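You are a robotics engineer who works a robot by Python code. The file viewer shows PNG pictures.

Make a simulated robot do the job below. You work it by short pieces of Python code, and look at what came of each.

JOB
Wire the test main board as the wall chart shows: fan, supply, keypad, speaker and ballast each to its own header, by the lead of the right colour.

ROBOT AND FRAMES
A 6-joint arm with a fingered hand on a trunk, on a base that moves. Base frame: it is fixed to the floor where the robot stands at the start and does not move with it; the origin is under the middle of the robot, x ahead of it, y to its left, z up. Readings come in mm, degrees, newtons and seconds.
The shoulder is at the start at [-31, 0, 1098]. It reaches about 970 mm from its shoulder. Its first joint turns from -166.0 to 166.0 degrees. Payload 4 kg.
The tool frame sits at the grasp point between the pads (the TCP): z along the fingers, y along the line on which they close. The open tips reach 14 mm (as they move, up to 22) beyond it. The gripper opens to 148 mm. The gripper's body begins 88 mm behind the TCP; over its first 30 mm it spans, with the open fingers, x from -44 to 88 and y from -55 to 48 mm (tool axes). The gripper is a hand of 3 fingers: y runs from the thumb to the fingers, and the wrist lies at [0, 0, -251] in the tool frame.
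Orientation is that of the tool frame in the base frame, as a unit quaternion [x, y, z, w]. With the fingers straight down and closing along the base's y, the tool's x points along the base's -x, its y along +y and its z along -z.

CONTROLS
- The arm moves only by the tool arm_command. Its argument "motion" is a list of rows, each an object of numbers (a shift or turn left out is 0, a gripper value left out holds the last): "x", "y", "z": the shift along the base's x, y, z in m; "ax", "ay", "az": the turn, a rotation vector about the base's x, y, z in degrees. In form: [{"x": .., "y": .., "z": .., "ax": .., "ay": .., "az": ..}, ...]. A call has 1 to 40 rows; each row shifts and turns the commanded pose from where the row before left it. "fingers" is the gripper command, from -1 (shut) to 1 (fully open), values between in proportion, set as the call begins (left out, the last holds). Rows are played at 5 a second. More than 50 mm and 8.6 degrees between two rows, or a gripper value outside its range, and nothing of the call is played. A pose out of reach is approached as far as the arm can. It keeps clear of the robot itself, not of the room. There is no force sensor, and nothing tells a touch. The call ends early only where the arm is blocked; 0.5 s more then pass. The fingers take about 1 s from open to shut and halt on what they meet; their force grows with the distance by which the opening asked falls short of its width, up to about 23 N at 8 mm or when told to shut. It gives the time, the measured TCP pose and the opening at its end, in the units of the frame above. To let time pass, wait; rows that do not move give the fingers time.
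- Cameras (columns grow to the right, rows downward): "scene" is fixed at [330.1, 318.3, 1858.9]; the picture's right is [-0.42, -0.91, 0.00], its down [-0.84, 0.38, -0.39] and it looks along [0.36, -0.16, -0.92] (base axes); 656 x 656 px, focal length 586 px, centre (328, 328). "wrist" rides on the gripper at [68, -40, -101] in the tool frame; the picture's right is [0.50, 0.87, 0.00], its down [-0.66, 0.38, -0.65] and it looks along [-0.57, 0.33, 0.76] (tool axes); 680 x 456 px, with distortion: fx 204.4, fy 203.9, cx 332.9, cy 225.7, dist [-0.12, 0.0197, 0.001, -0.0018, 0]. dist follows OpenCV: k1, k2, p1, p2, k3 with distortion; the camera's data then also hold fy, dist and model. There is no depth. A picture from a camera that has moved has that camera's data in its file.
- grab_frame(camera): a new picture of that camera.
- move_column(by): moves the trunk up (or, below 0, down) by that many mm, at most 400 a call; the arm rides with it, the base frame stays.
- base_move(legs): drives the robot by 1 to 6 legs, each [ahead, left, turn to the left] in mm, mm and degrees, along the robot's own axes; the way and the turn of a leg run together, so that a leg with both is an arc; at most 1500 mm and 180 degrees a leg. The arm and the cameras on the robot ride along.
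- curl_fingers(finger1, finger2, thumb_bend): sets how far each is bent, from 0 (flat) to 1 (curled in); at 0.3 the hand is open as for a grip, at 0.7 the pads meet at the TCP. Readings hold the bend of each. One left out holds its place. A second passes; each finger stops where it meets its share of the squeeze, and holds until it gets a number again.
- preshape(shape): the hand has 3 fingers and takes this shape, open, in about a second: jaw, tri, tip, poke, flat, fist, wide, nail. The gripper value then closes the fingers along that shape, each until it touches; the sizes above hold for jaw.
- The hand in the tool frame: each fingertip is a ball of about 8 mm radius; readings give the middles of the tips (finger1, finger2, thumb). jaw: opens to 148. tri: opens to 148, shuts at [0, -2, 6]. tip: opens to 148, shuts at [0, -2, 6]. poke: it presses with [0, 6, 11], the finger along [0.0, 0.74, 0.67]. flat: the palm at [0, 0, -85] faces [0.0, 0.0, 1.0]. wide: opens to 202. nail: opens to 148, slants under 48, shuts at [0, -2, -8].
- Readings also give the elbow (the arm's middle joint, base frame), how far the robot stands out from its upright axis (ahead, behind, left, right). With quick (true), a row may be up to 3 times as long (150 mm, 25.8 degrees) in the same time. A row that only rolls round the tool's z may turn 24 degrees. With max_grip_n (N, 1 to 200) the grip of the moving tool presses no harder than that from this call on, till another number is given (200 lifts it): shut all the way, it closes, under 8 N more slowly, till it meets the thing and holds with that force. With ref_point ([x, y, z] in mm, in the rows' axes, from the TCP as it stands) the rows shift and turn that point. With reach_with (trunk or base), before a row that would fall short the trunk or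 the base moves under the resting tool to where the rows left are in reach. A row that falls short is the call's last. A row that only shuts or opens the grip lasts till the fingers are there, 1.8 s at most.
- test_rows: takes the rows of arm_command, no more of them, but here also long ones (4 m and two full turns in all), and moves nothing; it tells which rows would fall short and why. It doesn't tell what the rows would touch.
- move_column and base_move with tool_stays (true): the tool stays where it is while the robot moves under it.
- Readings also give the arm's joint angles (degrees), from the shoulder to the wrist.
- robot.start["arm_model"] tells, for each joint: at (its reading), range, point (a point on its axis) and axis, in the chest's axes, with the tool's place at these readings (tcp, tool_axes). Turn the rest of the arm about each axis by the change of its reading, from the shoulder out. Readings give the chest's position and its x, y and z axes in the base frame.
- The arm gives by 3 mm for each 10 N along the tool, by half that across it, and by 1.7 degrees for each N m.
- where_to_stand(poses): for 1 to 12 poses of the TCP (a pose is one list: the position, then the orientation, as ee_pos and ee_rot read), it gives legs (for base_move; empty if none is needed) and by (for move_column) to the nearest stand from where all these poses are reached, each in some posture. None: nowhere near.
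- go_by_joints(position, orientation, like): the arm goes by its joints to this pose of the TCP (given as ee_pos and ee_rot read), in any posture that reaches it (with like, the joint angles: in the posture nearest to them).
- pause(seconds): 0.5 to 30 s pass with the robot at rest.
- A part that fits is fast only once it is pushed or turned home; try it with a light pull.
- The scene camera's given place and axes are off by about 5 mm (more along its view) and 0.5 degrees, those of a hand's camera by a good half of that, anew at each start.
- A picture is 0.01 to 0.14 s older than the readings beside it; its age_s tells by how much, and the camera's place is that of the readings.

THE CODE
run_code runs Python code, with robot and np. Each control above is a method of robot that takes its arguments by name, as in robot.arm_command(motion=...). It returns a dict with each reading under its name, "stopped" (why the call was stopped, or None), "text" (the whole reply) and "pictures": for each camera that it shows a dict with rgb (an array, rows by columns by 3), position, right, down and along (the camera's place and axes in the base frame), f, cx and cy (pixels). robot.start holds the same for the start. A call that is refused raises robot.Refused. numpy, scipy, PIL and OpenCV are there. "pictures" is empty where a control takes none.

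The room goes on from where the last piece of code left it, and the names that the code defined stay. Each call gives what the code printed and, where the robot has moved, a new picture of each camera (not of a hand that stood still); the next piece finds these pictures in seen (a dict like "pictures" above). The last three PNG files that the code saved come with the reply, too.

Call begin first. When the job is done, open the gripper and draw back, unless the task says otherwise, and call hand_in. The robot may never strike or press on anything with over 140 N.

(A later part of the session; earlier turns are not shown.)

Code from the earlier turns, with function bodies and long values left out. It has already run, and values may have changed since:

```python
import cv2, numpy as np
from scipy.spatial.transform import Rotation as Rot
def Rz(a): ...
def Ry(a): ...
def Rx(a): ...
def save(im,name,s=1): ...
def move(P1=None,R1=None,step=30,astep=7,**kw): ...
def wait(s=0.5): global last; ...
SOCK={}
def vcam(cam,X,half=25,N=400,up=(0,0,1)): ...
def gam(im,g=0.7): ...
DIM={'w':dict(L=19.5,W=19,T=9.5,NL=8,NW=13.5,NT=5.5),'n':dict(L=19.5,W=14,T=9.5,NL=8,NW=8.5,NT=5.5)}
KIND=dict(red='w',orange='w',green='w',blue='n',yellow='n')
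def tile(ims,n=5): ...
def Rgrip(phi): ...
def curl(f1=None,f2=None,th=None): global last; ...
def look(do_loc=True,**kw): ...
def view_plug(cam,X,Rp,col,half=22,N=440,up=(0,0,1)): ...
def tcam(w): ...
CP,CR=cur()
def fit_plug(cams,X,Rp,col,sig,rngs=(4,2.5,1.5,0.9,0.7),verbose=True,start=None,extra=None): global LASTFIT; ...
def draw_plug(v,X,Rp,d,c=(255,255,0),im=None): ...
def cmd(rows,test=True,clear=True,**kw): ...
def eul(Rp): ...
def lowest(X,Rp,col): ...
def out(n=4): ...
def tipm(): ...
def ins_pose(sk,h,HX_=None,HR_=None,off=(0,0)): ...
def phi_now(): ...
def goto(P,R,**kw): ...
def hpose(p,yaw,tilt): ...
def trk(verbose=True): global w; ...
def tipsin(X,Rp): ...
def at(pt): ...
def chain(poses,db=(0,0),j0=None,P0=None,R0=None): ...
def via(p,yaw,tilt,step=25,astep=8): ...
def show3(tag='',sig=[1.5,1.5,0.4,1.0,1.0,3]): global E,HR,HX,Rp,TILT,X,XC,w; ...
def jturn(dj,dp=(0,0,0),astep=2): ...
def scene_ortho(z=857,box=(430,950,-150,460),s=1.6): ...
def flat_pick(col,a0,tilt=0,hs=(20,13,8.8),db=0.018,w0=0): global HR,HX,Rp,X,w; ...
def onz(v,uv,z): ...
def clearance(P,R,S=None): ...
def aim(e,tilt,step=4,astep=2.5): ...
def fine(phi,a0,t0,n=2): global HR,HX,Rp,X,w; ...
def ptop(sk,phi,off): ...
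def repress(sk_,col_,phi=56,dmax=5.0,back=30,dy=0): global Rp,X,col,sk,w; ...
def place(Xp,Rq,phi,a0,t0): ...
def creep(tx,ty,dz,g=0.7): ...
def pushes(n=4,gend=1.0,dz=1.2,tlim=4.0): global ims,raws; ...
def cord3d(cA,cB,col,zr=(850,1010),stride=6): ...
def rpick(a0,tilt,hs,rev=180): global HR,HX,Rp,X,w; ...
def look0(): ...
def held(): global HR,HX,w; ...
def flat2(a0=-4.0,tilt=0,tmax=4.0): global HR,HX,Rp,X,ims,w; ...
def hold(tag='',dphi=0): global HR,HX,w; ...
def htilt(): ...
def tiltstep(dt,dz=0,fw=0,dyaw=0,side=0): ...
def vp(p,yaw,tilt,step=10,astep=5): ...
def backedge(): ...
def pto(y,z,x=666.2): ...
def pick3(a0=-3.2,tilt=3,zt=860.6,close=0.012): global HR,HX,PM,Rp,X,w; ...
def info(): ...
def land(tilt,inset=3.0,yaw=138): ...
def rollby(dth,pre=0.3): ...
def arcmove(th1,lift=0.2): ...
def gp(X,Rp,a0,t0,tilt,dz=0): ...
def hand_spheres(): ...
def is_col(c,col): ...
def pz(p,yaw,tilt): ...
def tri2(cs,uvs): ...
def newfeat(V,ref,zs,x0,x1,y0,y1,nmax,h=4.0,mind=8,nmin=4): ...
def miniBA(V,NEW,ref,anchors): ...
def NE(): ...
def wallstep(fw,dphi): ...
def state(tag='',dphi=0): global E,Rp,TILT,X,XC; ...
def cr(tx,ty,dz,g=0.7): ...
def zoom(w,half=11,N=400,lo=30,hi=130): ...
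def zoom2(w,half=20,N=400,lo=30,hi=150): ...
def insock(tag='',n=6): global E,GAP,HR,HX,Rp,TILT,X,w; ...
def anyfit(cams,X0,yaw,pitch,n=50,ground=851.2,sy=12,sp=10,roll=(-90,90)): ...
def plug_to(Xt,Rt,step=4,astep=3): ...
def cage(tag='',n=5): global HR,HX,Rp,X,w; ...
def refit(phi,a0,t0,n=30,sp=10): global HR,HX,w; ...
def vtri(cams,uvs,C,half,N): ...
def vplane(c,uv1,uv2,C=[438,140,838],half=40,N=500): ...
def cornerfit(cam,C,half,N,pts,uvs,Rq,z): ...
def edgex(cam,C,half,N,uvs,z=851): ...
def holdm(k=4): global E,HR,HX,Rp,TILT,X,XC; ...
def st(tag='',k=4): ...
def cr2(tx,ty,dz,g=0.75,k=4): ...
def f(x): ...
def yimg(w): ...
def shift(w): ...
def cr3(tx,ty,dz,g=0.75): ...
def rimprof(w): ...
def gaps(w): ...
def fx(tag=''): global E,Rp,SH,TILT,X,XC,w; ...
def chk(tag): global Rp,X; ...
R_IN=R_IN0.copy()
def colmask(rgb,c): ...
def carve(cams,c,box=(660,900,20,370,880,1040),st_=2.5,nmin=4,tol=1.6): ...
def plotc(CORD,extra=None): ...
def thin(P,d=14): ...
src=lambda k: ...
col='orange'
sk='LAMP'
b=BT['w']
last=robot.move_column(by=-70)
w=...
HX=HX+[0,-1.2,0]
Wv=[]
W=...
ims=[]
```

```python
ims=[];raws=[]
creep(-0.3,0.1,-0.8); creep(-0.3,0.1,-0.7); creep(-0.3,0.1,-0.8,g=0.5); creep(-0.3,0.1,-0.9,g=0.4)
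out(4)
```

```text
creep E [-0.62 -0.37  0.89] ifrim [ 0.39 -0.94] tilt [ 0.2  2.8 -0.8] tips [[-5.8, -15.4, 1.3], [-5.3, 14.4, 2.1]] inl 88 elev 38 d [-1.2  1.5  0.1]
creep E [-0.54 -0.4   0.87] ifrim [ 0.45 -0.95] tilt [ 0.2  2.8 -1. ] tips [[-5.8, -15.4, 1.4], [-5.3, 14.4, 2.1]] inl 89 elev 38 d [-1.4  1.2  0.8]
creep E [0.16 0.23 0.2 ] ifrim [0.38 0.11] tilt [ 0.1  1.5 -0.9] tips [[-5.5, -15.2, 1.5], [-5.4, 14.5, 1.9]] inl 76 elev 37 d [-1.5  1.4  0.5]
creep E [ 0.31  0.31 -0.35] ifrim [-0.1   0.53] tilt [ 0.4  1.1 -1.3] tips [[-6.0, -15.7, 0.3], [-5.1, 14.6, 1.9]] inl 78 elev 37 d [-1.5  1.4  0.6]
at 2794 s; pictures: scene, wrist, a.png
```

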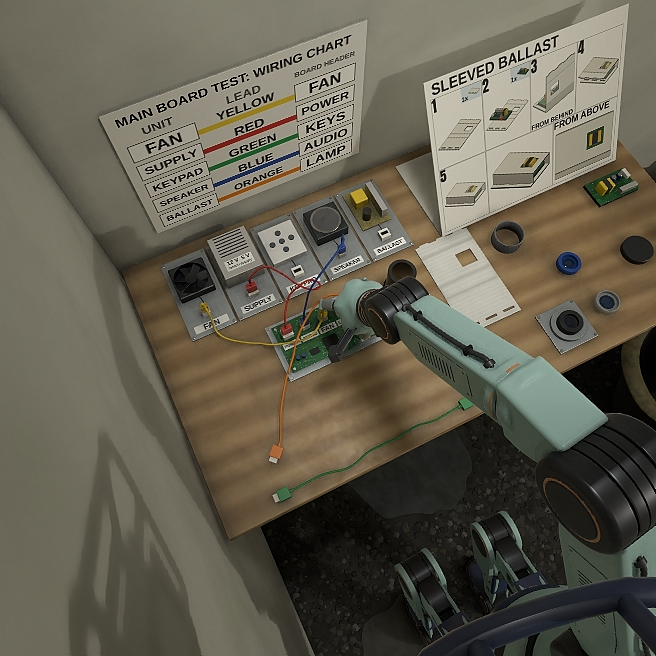

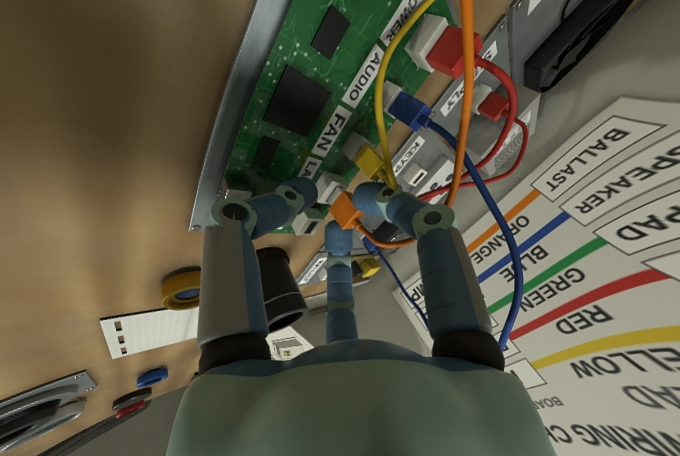

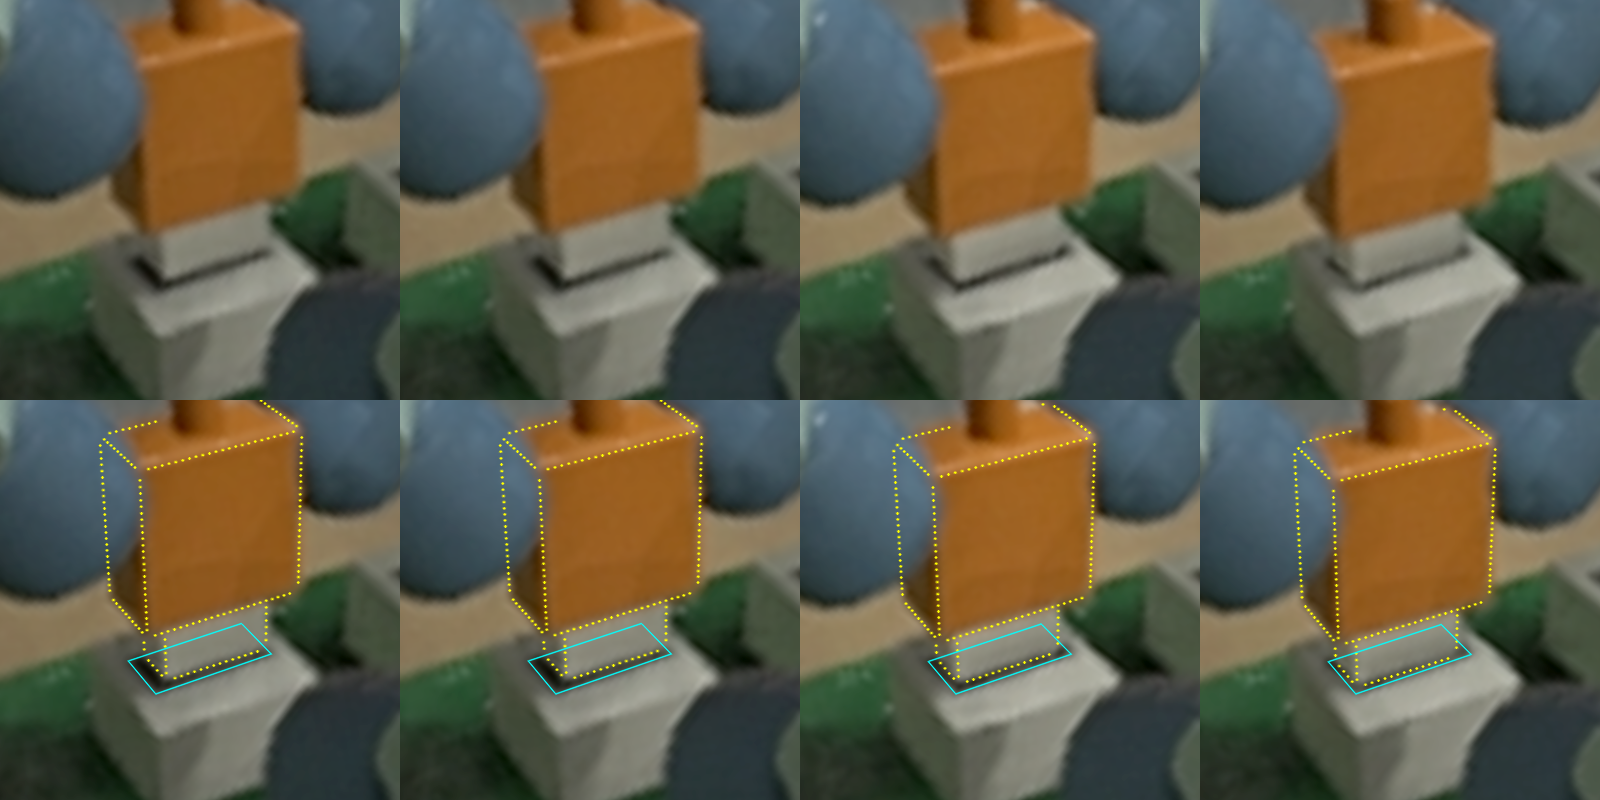

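```python
move(CP+[0.3,0.4,0]); pushes(4)
```

```text
push E [ 0.51  0.25 -1.14] ifrim [-0.81  0.98] tilt [ 0.5  0.9 -1.4] tips [[-5.9, -15.7, 0.6], [-5.1, 14.5, 2.2]] inl 77 elev 37 d [-1.8  0.9  0.9]
   gap 6.58 tilt [-0.2  1.4 -2. ] tips [[-6.1, -15.6, 0.8], [-4.9, 14.7, 2.0]] inl 80
push E [ 0.53  0.3  -1.35] ifrim [-1.05  1.17] tilt [ 0.8  0.7 -1.5] tips [[-5.5, -15.7, 0.8], [-4.9, 14.6, 2.3]] inl 73 elev 37 d [-1.9  0.7  1.6]
   gap 6.51 tilt [-0.3  0.9 -2.2] tips [[-5.7, -15.4, 0.7], [-4.5, 14.8, 1.9]] inl 76
push E [ 0.51  0.37 -1.41] ifrim [-1.16  1.28] tilt [ 1.1  0.8 -1.2] tips [[-4.9, -15.7, 0.9], [-4.4, 15.0, 1.3]] inl 74 elev 37 d [-1.9  0.6  2.2]
   gap 6.30 tilt [ 0.2  1.4 -1.4] tips [[-5.2, -15.6, 0.9], [-4.2, 15.1, 1.3]] inl 77
push E [ 1.7  -1.47 -2.9 ] ifrim [-1.78  0.49] tilt [-2.2 -0.7 -1. ] tips [[-3.5, -15.3, 4.2], [-0.4, 13.6, -0.1]] inl 61 elev 36 d [-1.1  0.6  0.2]
   gap 6.82 tilt [-2.9 -3.5 -0.9] tips [[-1.7, -13.7, 1.5], [2.0, 15.2, -2.6]] inl 65
at 2798 s; pictures: scene, wrist, a.png
```

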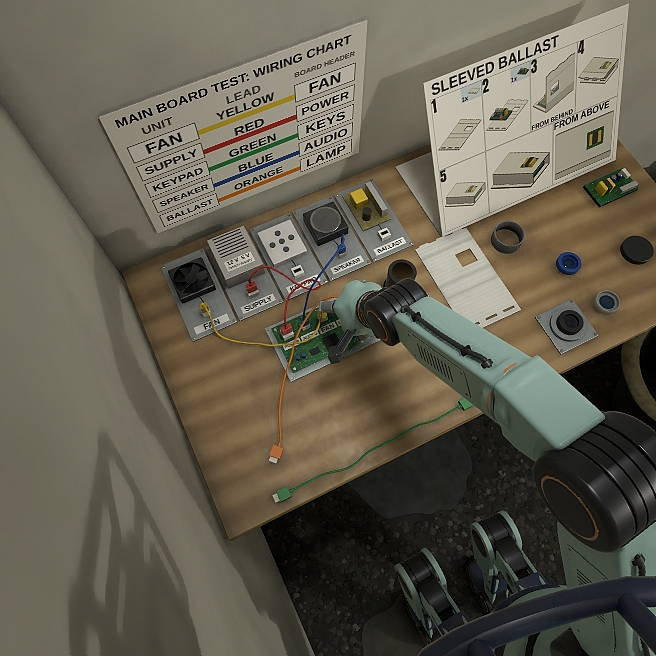

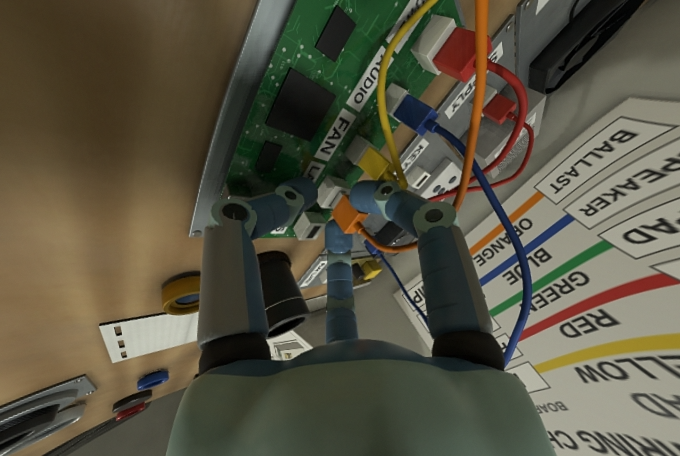

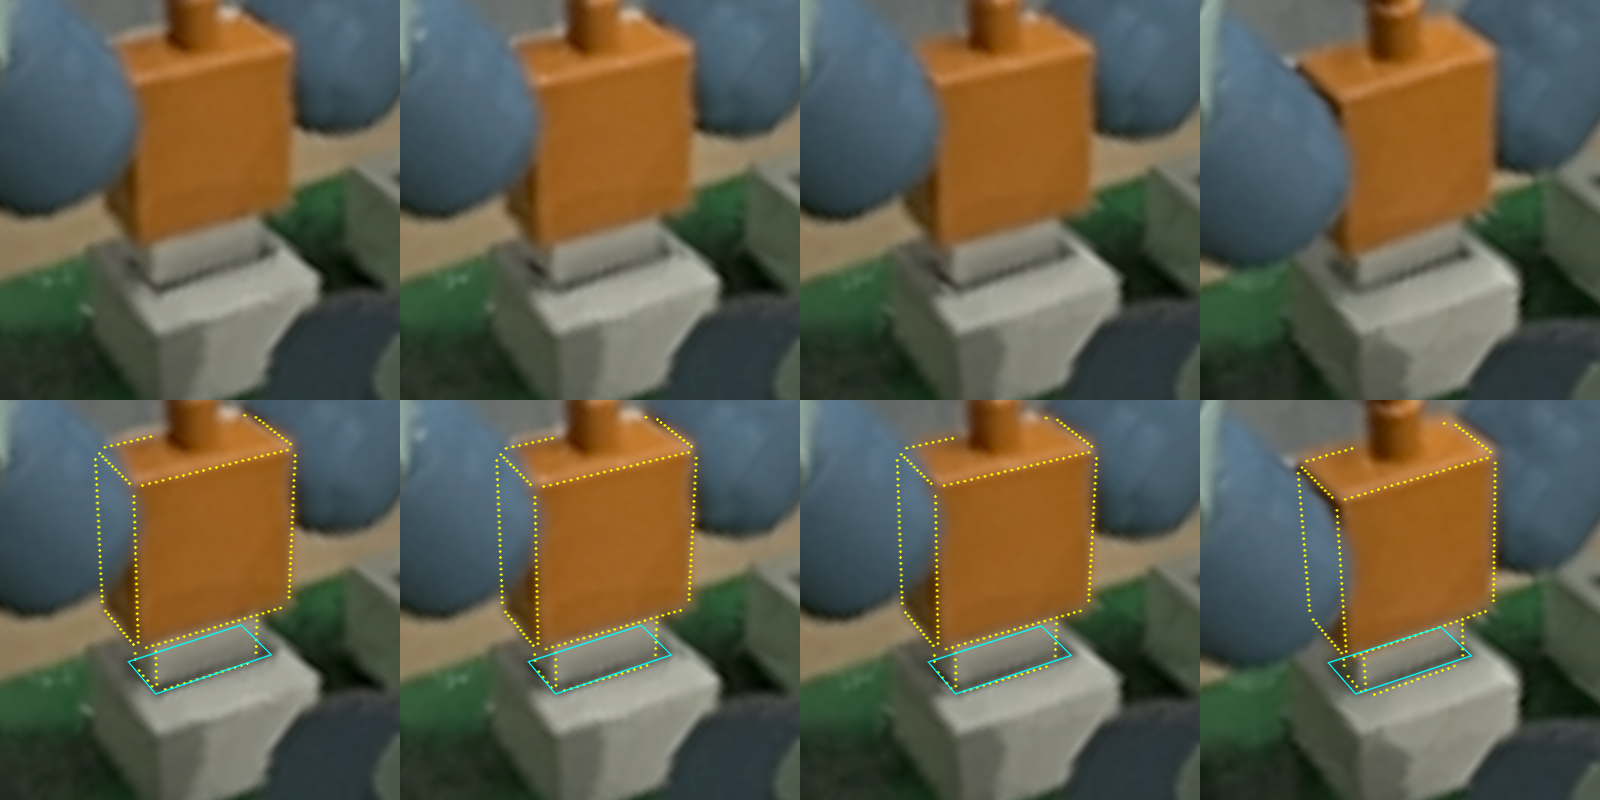

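```python
Z=[]; X,Rp=SOCK[sk]+[0,0,15.5],R_IN.copy(); insock('now',n=12); print(last['bend'],eul(CR@Rgrip(0)),phi_now())
Z.append(zoom2(w,12)); save(tile(Z,2),'a.png')
```

```text
now gap 6.73 nose [ 0.  -0.1 -0.9] tilt [-2.7 -3.3  0.3] tips [[-1.7, -13.9, 1.4], [1.8, 15.1, -2.2]] inl 68 d [-1.1  0.6  0.2] [[14.3, 6.3, 6.0], [-15.0, 7.7, 7.6]]
[0.66, 0.65, 0.6] [-175.5   31.    -3.1] 61.94222141118941
at 2798 s; pictures: a.png
```

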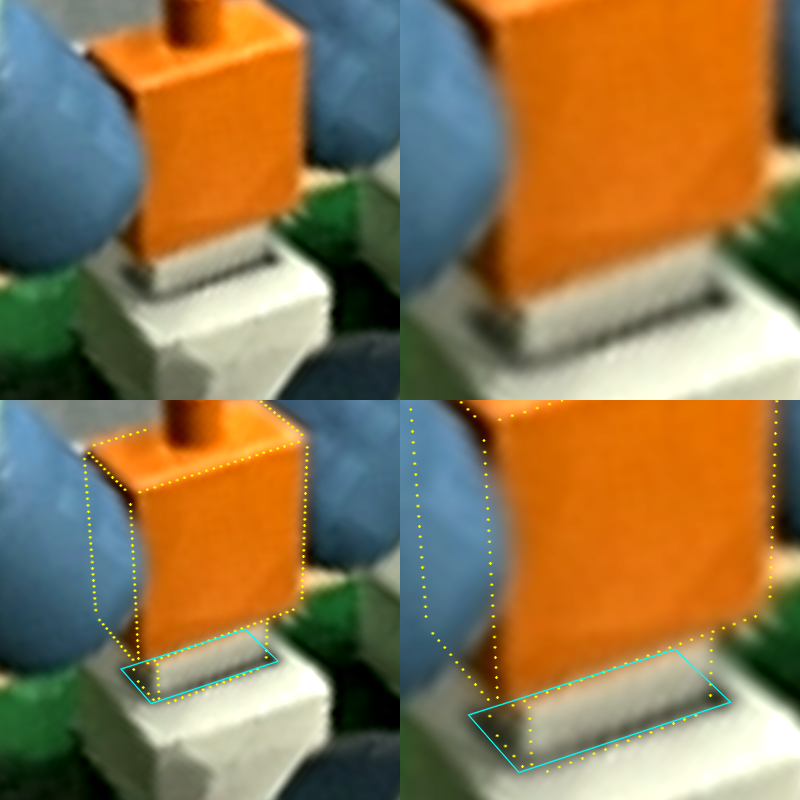

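```python
def wig(dz,r=0.7,n=1,dx=0,dy=0):
    rows=[];P=np.zeros(3); pts=[]
    for k in range(n):
        for i,(a,c) in enumerate([(1,0),(1,0),(-1,0),(-1,0),(0,1),(0,1),(0,-1),(0,-1)]):
            f=(k*8+i+1)/(8*n); pts.append(np.array([a*r+dx*f,c*r+dy*f,dz*f]))
    pts.append(np.array([dx,dy,dz]))
    for q in pts: d_=(q-P)/1000; rows.append(dict(x=d_[0],y=d_[1],z=d_[2])); P=q
    cmd(rows); wait()
Z=[]
move(CP+[0.8,-0.6,-0.5]); wait(); insock('straight')
for i in range(3):
    wig(-1.0,dx=np.clip(-0.12*TILT[1],-0.6,0.6),dy=np.clip(0.12*TILT[0],-0.6,0.6)); insock('wig')
    if np.array(tipsin(X,Rp))[:,0].mean()>3: break
save(tile(Z,4),'a.png')
```

```text
straight gap 7.23 nose [ 0.3  0.1 -0.5] tilt [-1.  -0.4  7. ] tips [[0.4, -14.5, -1.8], [1.5, 16.1, -0.6]] inl 74 d [-0.6  0.5  0.3] [[15.2, 7.2, 7.4], [-15.4, 8.0, 7.1]]
wig gap 7.41 nose [ 0.1  0.4 -0.3] tilt [-4.   1.6  2.6] tips [[0.5, -16.1, 1.5], [2.4, 14.8, -0.3]] inl 71 d [-1.5  1.8  1.4] [[16.5, 5.9, 7.7], [-14.4, 7.7, 7.0]]
wig gap 7.70 nose [0.3 0.5 0. ] tilt [-1.6  2.9  9.9] tips [[1.2, -15.7, -0.3], [2.8, 14.8, 0.3]] inl 70 d [-0.7  1.5  1. ] [[16.4, 6.6, 6.1], [-14.0, 9.0, 7.1]]
wig gap 5.37 nose [-0.   0.6 -1.6] tilt [ 6.1 15.3  2.8] tips [[-0.3, -14.7, 0.4], [3.1, 15.9, 6.7]] inl 69 d [-1.   1.6  0.9] [[13.0, 12.7, 6.6], [-17.2, 3.8, 6.1]]
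at 2810 s; pictures: scene, wrist, a.png
```

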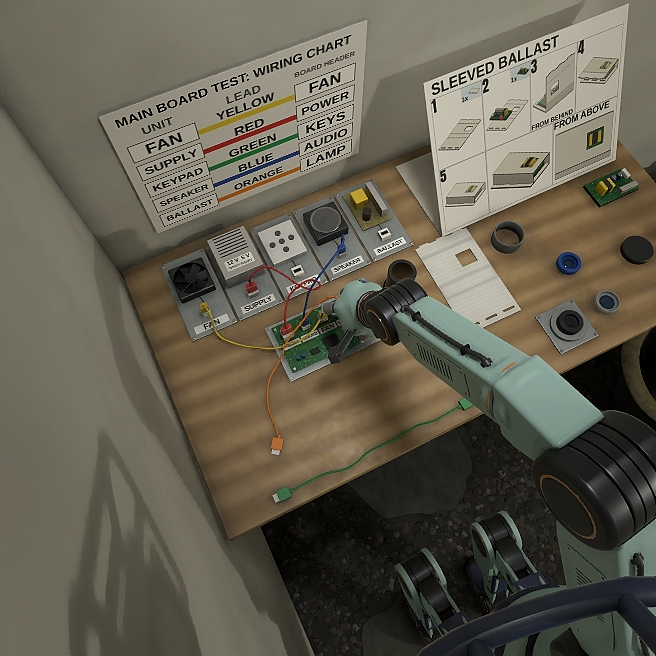

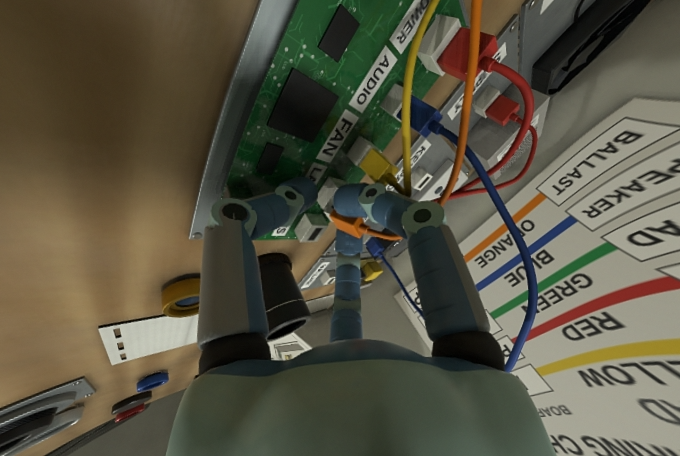

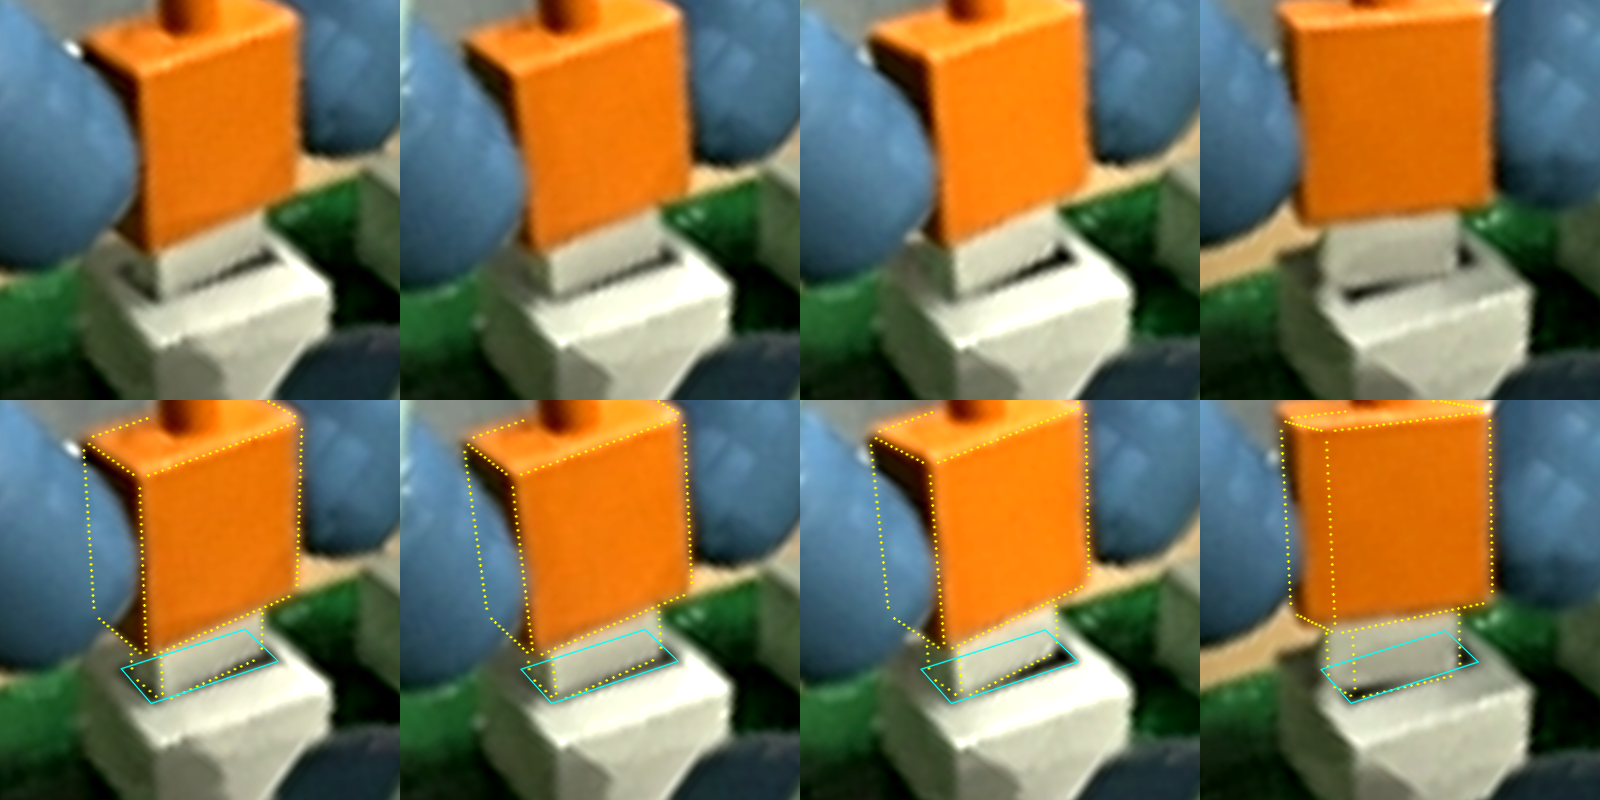

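```python
w=look(verbose=False,skip=('s'+sk,)); mt=at(tipm()); rs=np.random.RandomState(0); res=[]
for i in range(40):
    R1=Rot.from_rotvec(np.array([5,12,-15])+rs.randn(3)*[5,7,8],degrees=True).as_matrix()@R_IN; X1=SOCK[sk]+[1,0,0]-R1[:,0]*17.5+rs.randn(3)*0.8
    X2,R2=fit_plug(w['cam'],X1,R1,col,[3,3,3,8,8,8],rngs=(2.5,1.5,0.9,0.7),verbose=False,extra=lambda X,R:[((mt-X)@R[:,1])/0.8]); res.append((LASTFIT['inl'],X2,R2))
res.sort(key=lambda r:-r[0])
for n_,X,Rp in res[:4][::-1]: print(n_,(X+Rp[:,0]*17.68-SOCK[sk]).round(1),Rot.from_matrix(Rp@R_IN.T).as_rotvec(degrees=True).round(1),tipsin(X,Rp))
HX,HR=w['TR'].T@(X-w['TP']),w['TR'].T@Rp; print(phi_now(),HR[:,1].round(2),last['fingertips'],last['bend'])
save(view_plug(w['cam'],X,Rp,col,36,600),'a.png')
```

```text
29 [ 2.6  0.2 -0.2] [  8.9  -2.7 -28.4] [[1.8, -14.9, 5.0], [2.6, 15.2, -4.3]]
29 [2.1 0.6 0.3] [  9.   -3.6 -28.7] [[2.3, -14.7, 4.2], [3.1, 15.4, -5.2]]
31 [ 7.4 -0.8 -1.9] [ 0.5 11.4  4.3] [[-0.7, -15.0, 6.3], [5.5, 15.1, 13.3]]
32 [ 6.7 -0.7 -1.2] [ 0.2 10.1  5. ] [[-0.5, -14.6, 4.9], [5.9, 15.3, 12.4]]
48.897242891187894 [-1.    0.03 -0.01] [[13.0, 12.7, 6.6], [-17.2, 3.8, 6.1], [0.5, -26.5, 5.6]] [0.64, 0.65, 0.6]
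at 2811 s; pictures: a.png
```

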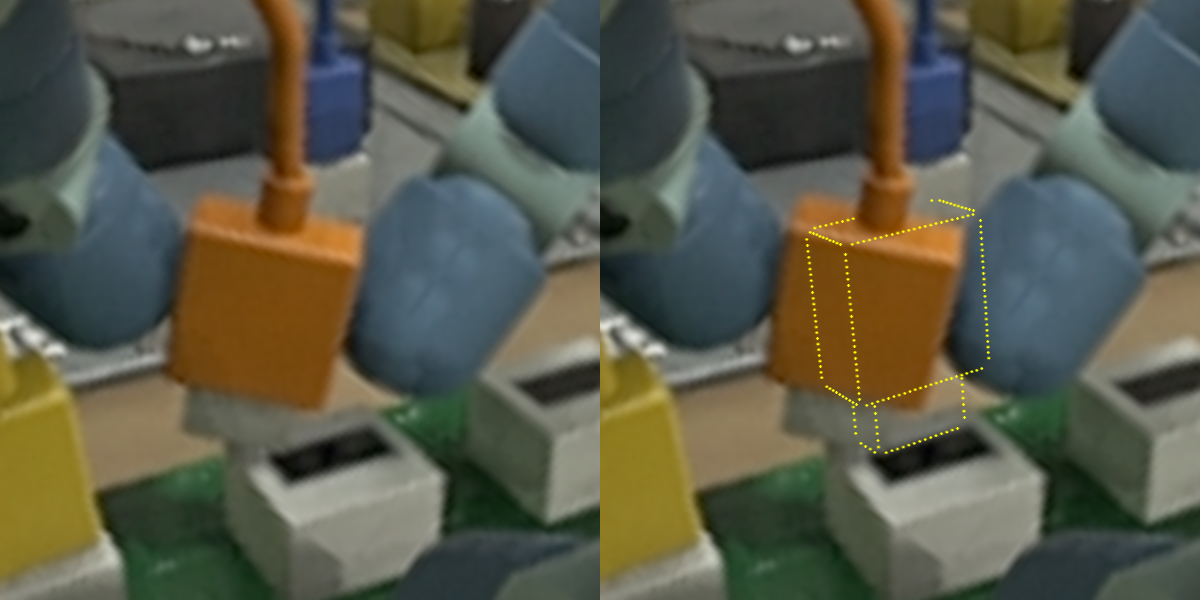

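```python
wait(); w=look(verbose=False,skip=('s'+sk,)); mt=at(tipm()); rs=np.random.RandomState(0); res=[]; print(last['fingertips'],last['bend'])
for i in range(40):
    R1=Rot.from_rotvec(np.array([8,5,-45])+rs.randn(3)*[6,8,10],degrees=True).as_matrix()@R_IN; X1=mt+rs.randn(3)*1.8
    X2,R2=fit_plug(w['cam'],X1,R1,col,[4,4,4,8,8,8],rngs=(3.5,2.5,1.5,0.9,0.7),verbose=False,extra=lambda X,R:[((mt-X)@R[:,1])/1.2]); res.append((LASTFIT['inl'],X2,R2))
res.sort(key=lambda r:-r[0])
for n_,X,Rp in res[:4][::-1]: print(n_,(X+Rp[:,0]*17.68-SOCK[sk]).round(1),Rot.from_matrix(Rp@R_IN.T).as_rotvec(degrees=True).round(1),tipsin(X,Rp))
HX,HR=w['TR'].T@(X-w['TP']),w['TR'].T@Rp; print(phi_now(),HR.round(2))
save(view_plug(w['cam'],X,Rp,col,36,600),'a.png'); save(w['rgb'],'b.png',1.6)
```

```text
[[17.9, 24.8, 7.4], [-8.7, 7.6, 5.5], [0.5, -26.5, 5.6]] [0.58, 0.69, 0.6]
106 [6.8 9.8 2.3] [ 11.8  -4.  -29.8] [[-0.6, -15.6, -2.1], [1.2, 16.0, -3.4]]
106 [6.6 9.7 2.4] [ 11.5  -3.8 -30.9] [[-0.6, -15.7, -1.9], [1.4, 15.9, -3.9]]
106 [6.8 9.7 2.3] [ 11.7  -3.8 -30.1] [[-0.6, -15.7, -2.0], [1.2, 16.0, -3.5]]
107 [6.7 9.8 2.3] [ 11.8  -3.9 -29.8] [[-0.6, -15.6, -2.1], [1.2, 16.0, -3.4]]
66.72218288599714 [[ 0.12 -0.82  0.55]
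 [-0.39 -0.55 -0.74]
 [ 0.91 -0.13 -0.39]]
at 2812 s; pictures: scene, wrist, a.png, b.png
```

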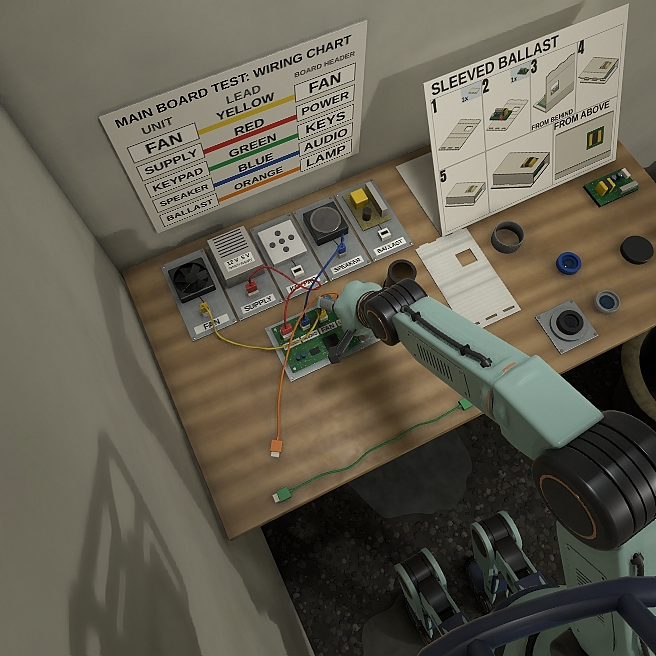

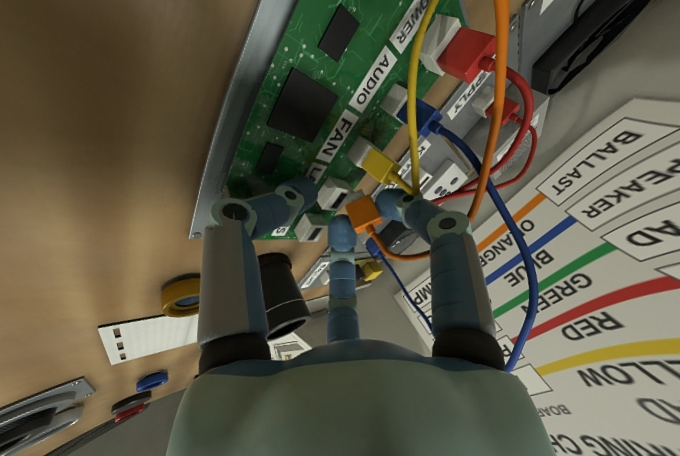

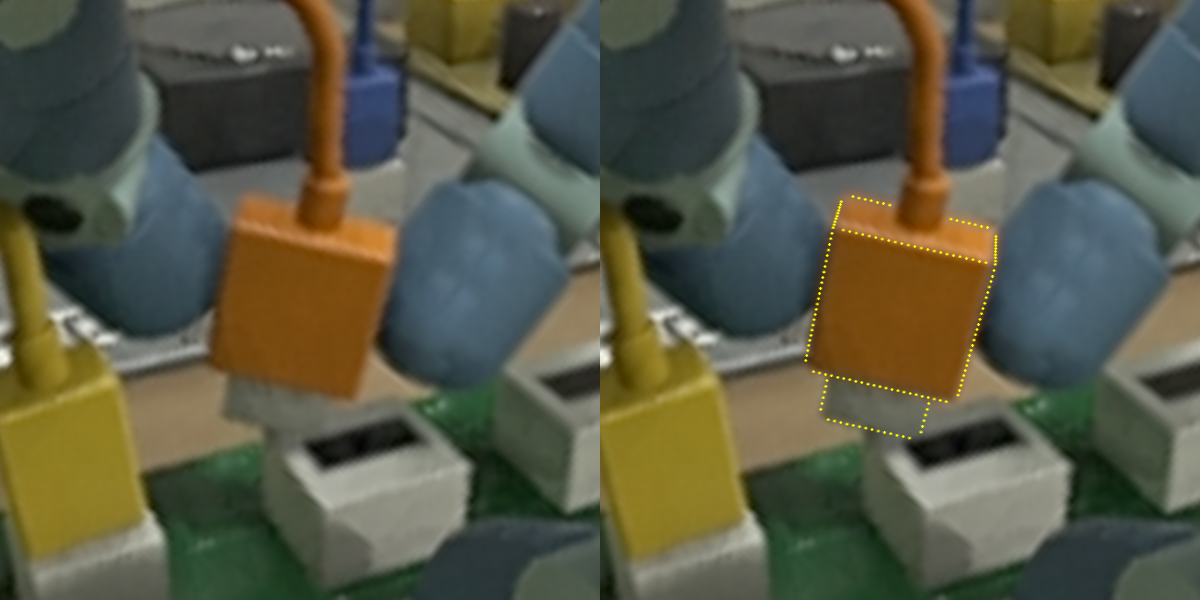

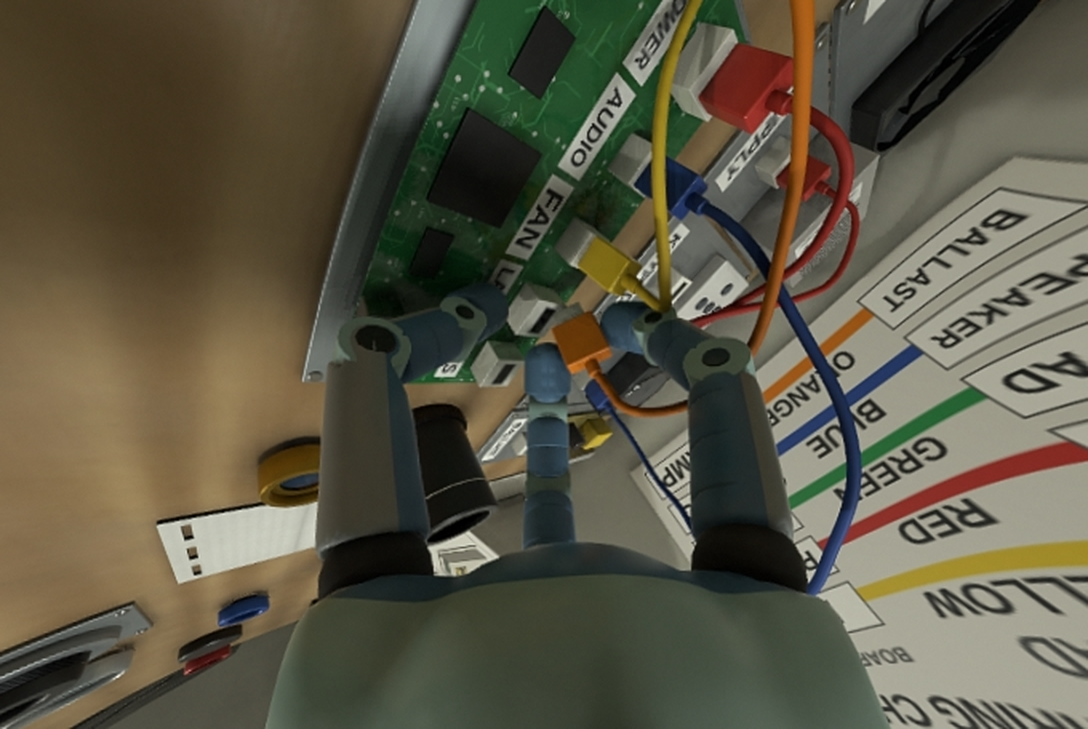

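```python
ims=[];raws=[]
def hold2(tag='',n=10,ang=8):
    global w,HX,HR
    w=look(verbose=False,skip=('s'+sk,)); tc=tcam(w); mt=tipm(); rs=np.random.RandomState(0); best=None
    tp=np.array(last['fingertips'][:2]); u=tp[1]-tp[0]; u/=np.linalg.norm(u)
    for i in range(n):
        R1=HR if i%2==0 else Rot.align_vectors([u],[HR[:,1]])[0].as_matrix()@HR
        R1=R1@Rot.from_rotvec(rs.randn(3)*ang*np.array([0.5,1,0.5])*(i>1),degrees=True).as_matrix(); X1=HX if i==0 else mt-R1@(PIN+rs.randn(3)*[1.5,0.3,1.2]*(i>1))
        X2,R2=fit_plug(tc,X1,R1,col,[3,3,3,6,8,6],rngs=(3,2,1.2,0.8,0.7),verbose=False,extra=lambda X,R:[((mt-X)@R[:,1])/1.0])
        if best is None or LASTFIT['inl']>best[0]: best=(LASTFIT['inl'],X2,R2)
    _,HX,HR=best; PIN[:]=(mt-HX)@HR
    print(tag,'phi %.1f'%phi_now(),'w',HR[:,1].round(2),'tips',((tp-HX)@HR).round(1).tolist(),'inl',best[0],'X',at(HX).round(1),eul(w['TR']@HR),last['fingertips'][:2],'d',w['d'][:3].round(1))
    v=vcam(tc,[0,8,5],34,400,(0,0,-1)); v['rgb']=gam(v['rgb'],0.8); raws.append(v['rgb'].copy()); ims.append(draw_plug(v,HX,HR,DIM[KIND[col]]))
PIN=np.array([0.3,0,-2.7])
move(CP+[0,-7,6],step=3); wait(); hold2('a')
move(CP+[-4,-10,14],step=4); wait(); hold2('b')
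move(CP+[-30,0,12],step=6); wait(); hold2('c'); out(3)
```

```text
a phi 66.6 w [-0.83 -0.55 -0.13] tips [[-0.7, -15.7, -2.3], [1.3, 16.0, -3.5]] inl 105 X [734.9 114.3 899.9] [ 56.   78.1 -96.6] [[17.9, 24.8, 7.4], [-8.7, 7.6, 5.5]] d [-1.7  1.7 -0.4]
b phi 67.9 w [-0.83 -0.54 -0.12] tips [[-0.0, -15.5, -3.2], [1.6, 16.2, -3.9]] inl 105 X [731.6 105.  915.3] [  51.1   77.4 -102. ] [[17.9, 24.8, 7.4], [-8.7, 7.6, 5.5]] d [-0.4  2.1  0.5]
c phi 67.1 w [-0.83 -0.55 -0.12] tips [[0.1, -15.5, -3.0], [1.6, 16.1, -4.1]] inl 114 X [701.2 105.  927.9] [ 56.1  77.3 -96.6] [[17.9, 24.8, 7.4], [-8.7, 7.6, 5.5]] d [-0.9  2.1  1.1]
at 2818 s; pictures: scene, wrist, a.png
```

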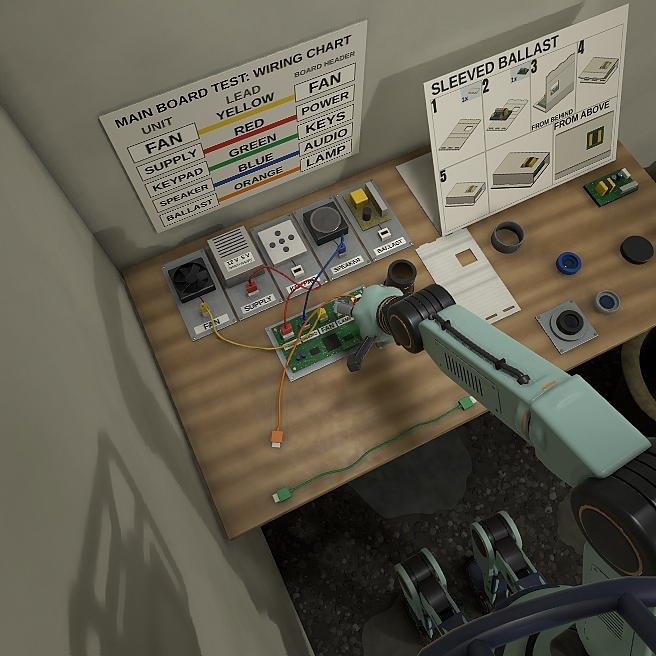

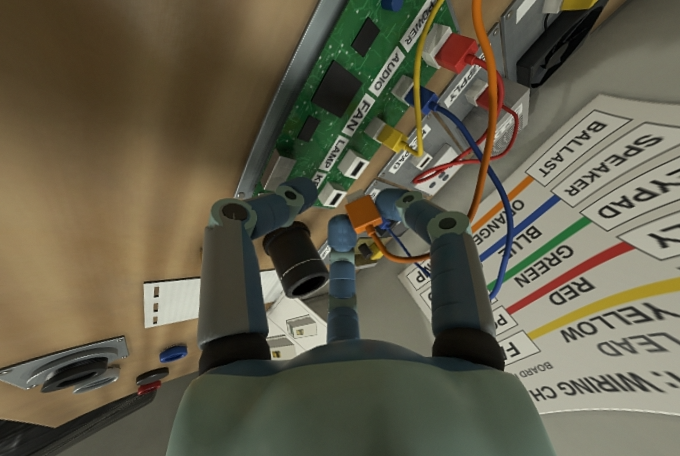

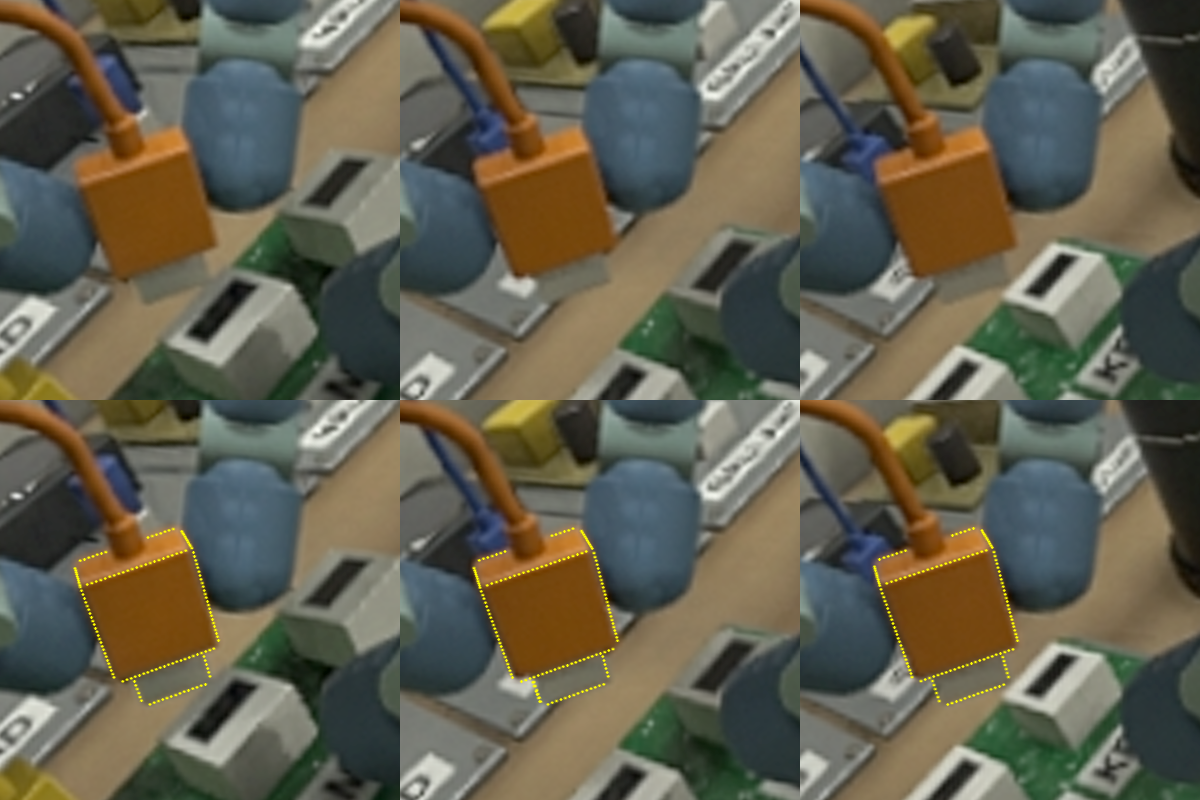

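```python
S=hand_spheres(); print(S[5:12].round(0).tolist())
for yw,pt,rl in [(275,25,0),(275,15,-10),(275,10,-15),(275,30,0)]:
    Rq=Rz(yw)@Ry(pt)@Rx(rl); R=Rq@HR.T; Xq=np.array([666.5,90,875.4]); Xq[2]+=Xq[2]-lowest(Xq,Rq,col); P=Xq-R@HX
    Q=S[:,:3]@R.T+P; k=np.argsort(Q[:,2]-S[:,3])[:4]
    print((yw,pt,rl),'Xz %.1f'%Xq[2],'hand',eul(R@Rgrip(0)),'low',np.c_[Q[k],S[k,3]].round(0).tolist(),'palm',Q[2].round(0))
chain([(str(i),hpose(*p)) for i,p in enumerate([((680,108,935),185,-33),((660,105,945),205,-25),((655,105,950),235,-10),((660,100,945),265,15)])]+[('set',(P+[0,0,20],R))])
```

```text
[[18.0, 25.0, 7.0, 8.0], [21.0, 27.0, -1.0, 8.0], [25.0, 29.0, -9.0, 9.0], [36.0, 28.0, -23.0, 9.0], [48.0, 28.0, -38.0, 10.0], [43.0, 25.0, -54.0, 10.0], [38.0, 22.0, -72.0, 10.0]]
(275, 25, 0) Xz 885.5 hand [-45.4 -30.6 -30.9] low [[683.0, 92.0, 881.0, 8.0], [685.0, 101.0, 883.0, 8.0], [651.0, 90.0, 883.0, 8.0], [688.0, 111.0, 885.0, 9.0]] palm [687. 164. 978.]
(275, 15, -10) Xz 884.1 hand [-33.7 -30.9 -46.8] low [[698.0, 146.0, 874.0, 10.0], [692.0, 129.0, 875.0, 9.0], [686.0, 111.0, 877.0, 9.0], [684.0, 101.0, 877.0, 8.0]] palm [695. 181. 957.]
(275, 10, -15) Xz 884.1 hand [-28.6 -29.9 -54.9] low [[695.0, 145.0, 866.0, 10.0], [690.0, 128.0, 870.0, 9.0], [685.0, 111.0, 873.0, 9.0], [683.0, 101.0, 875.0, 8.0]] palm [698. 188. 946.]
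(275, 30, 0) Xz 886.7 hand [-47.1 -26.7 -27.3] low [[683.0, 92.0, 882.0, 8.0], [651.0, 90.0, 884.0, 8.0], [685.0, 101.0, 885.0, 8.0], [688.0, 111.0, 888.0, 9.0]] palm [688. 156. 985.]
0              [ -9.   6.   0. 108. -11.  21.  14.] e0.0 tube 74
1              [ -3.   7.   0. 102.  14.  37. -31.] e0.0 tube 80
2              [ -3.  16.   0.  82.   8.  64. -54.] e0.0 tube 85
3              [-13.  26.   0.  66. -17.  82. -68.] e0.0 tube 69
set            [ -20.   39.    0.   56.  -37.   92. -100.] e0.0 tube 44
at 2818 s; pictures: none, as the robot has not moved
```

```python
ims=[];raws=[]
for p in [((680,108,938),185,-31),((660,105,945),205,-25),((655,105,950),235,-10),((658,100,945),268,10)]: via(*p,step=12,astep=5)
wait(); hold2('a',n=6)
plug_to((664,92,915),Rz(275)@Ry(32),step=6,astep=4); hold2('b',n=6)
plug_to((666,90,895),Rz(275)@Ry(25),step=4,astep=3); hold2('c',n=6); out(3)
```

```text
a phi 53.4 w [-0.82 -0.55 -0.14] tips [[-0.1, -15.3, -2.6], [1.5, 16.3, -4.6]] inl 54 X [657.2  96.8 947.7] [-112.2   41.7   18.1] [[17.9, 24.8, 7.4], [-8.7, 7.6, 5.5]] d [ 0.4 -0.2  0.9]
b phi 44.6 w [-0.79 -0.58 -0.18] tips [[-0.9, -15.7, 0.7], [0.3, 15.8, -3.5]] inl 101 X [664.3  93.3 914.2] [-85.2  22.    3.6] [[17.9, 24.8, 7.4], [-8.7, 7.6, 5.5]] d [0.3 0.5 2.3]
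c phi 44.4 w [-0.78 -0.6  -0.21] tips [[-0.7, -15.8, 0.7], [0.5, 15.5, -4.5]] inl 101 X [666.8  90.4 895.2] [-84.7  24.9   2.1] [[17.9, 24.8, 7.4], [-8.7, 7.6, 5.5]] d [1.1 1.  2. ]
at 2830 s; pictures: scene, wrist, a.png
```

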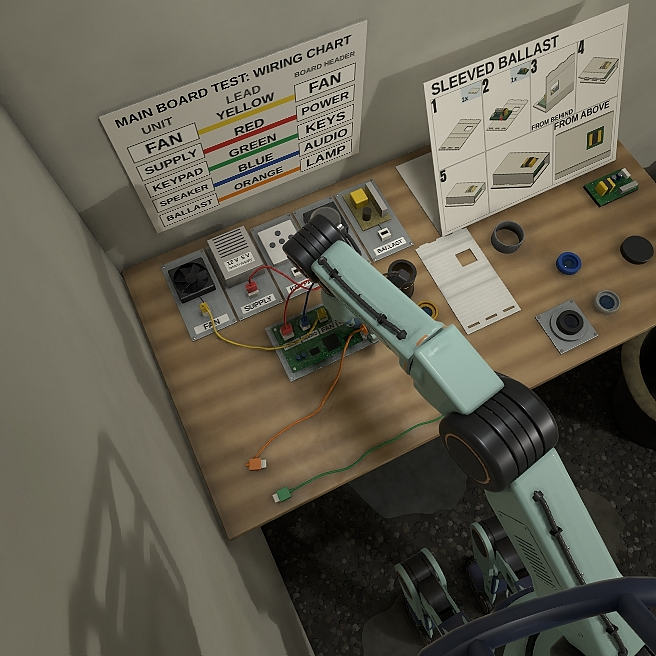

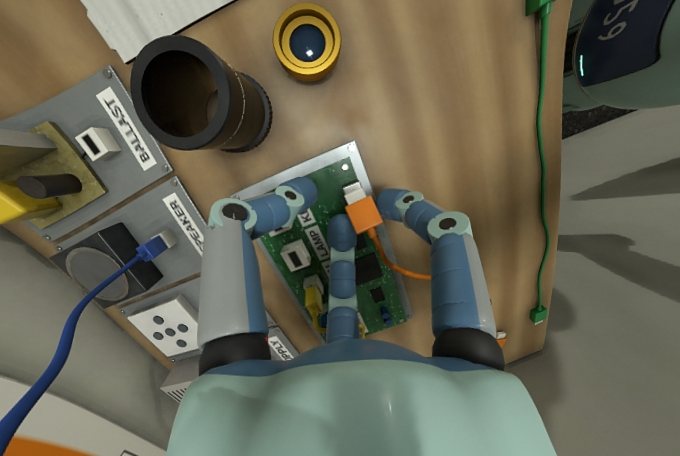

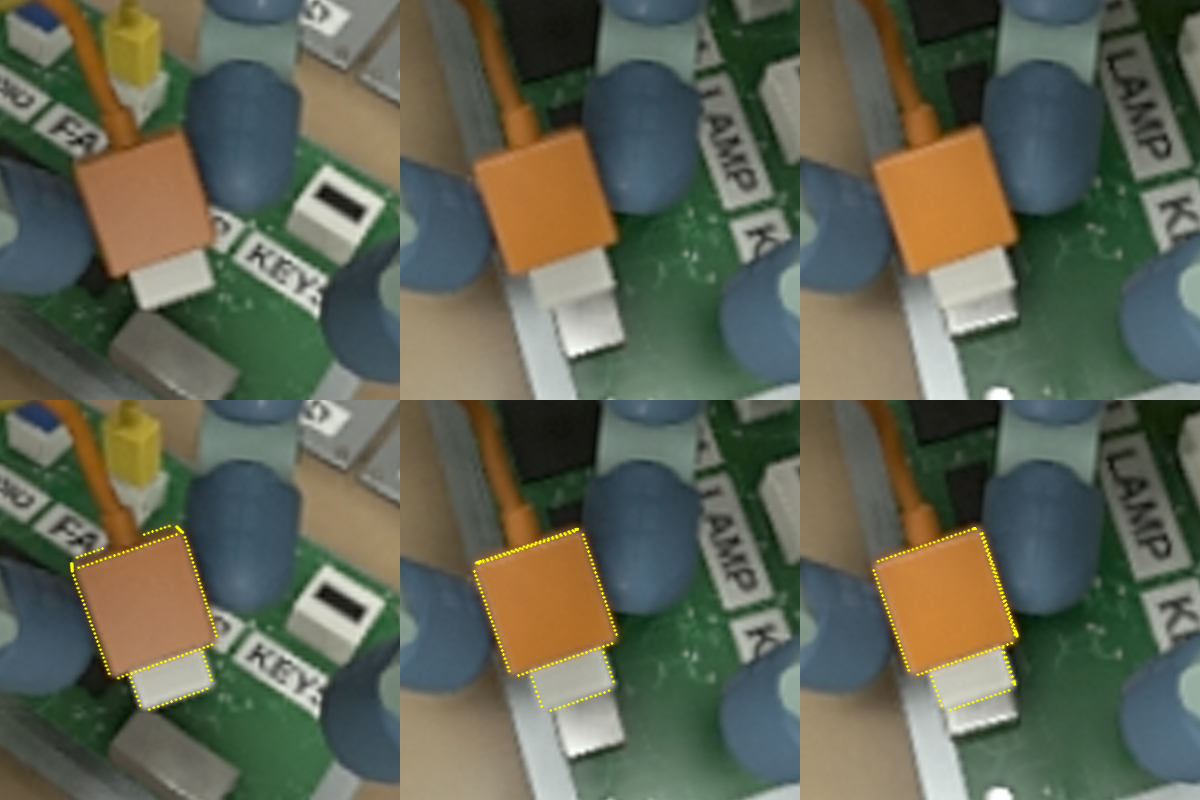

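```python
S=hand_spheres()
for yw,pt,rl in [(275,12,0),(275,5,0),(275,0,0)]:
    Rq=Rz(yw)@Ry(pt)@Rx(rl); R=Rq@HR.T; Xq=np.array([666.5,86,875.4]); Xq[2]+=Xq[2]-lowest(Xq,Rq,col); P=Xq-R@HX
    Q=S[:,:3]@R.T+P; k=np.argsort(Q[:,2]-S[:,3])[:4]
    print((yw,pt,rl),'Xz %.1f'%Xq[2],'low',np.c_[Q[k],S[k,3]].round(0).tolist(),'palm',Q[2].round(0),'knuckle',Q[16].round(0))
ims=[];raws=[]
plug_to((666.3,86,889),Rz(274)@Ry(10),step=3,astep=3); hold2('a',n=6)
plug_to((666.3,86,883.0),Rz(274)@Ry(8),step=2,astep=2); hold2('b',n=6); out(2)
```

```text
(275, 12, 0) Xz 882.2 low [[682.0, 88.0, 878.0, 8.0], [685.0, 97.0, 881.0, 8.0], [651.0, 85.0, 883.0, 8.0], [688.0, 106.0, 885.0, 9.0]] palm [700. 139. 986.] knuckle [702. 138. 895.]
(275, 5, 0) Xz 881.0 low [[682.0, 87.0, 877.0, 8.0], [685.0, 96.0, 879.0, 8.0], [688.0, 106.0, 881.0, 9.0], [651.0, 85.0, 882.0, 8.0]] palm [699. 152. 978.] knuckle [702. 139. 888.]
(275, 0, 0) Xz 880.2 low [[682.0, 87.0, 876.0, 8.0], [685.0, 96.0, 877.0, 8.0], [688.0, 106.0, 879.0, 9.0], [695.0, 123.0, 881.0, 9.0]] palm [698. 160. 971.] knuckle [702. 140. 882.]
a phi 52.2 w [-0.83 -0.54 -0.11] tips [[-0.5, -15.4, 0.2], [0.6, 16.3, -0.9]] inl 59 X [665.3  86.2 887.1] [-87.8  17.8  -7.5] [[17.9, 24.8, 7.4], [-8.7, 7.6, 5.5]] d [0.6 0.9 1.6]
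b phi 61.9 w [-0.84 -0.54 -0.11] tips [[-0.5, -15.8, -3.2], [0.9, 15.9, -3.9]] inl 14 X [667.3  84.6 886.4] [-85.6  19.2  -0.6] [[17.9, 24.8, 7.4], [-8.7, 7.6, 5.5]] d [1.1 0.5 1.9]
at 2834 s; pictures: scene, wrist, a.png
```

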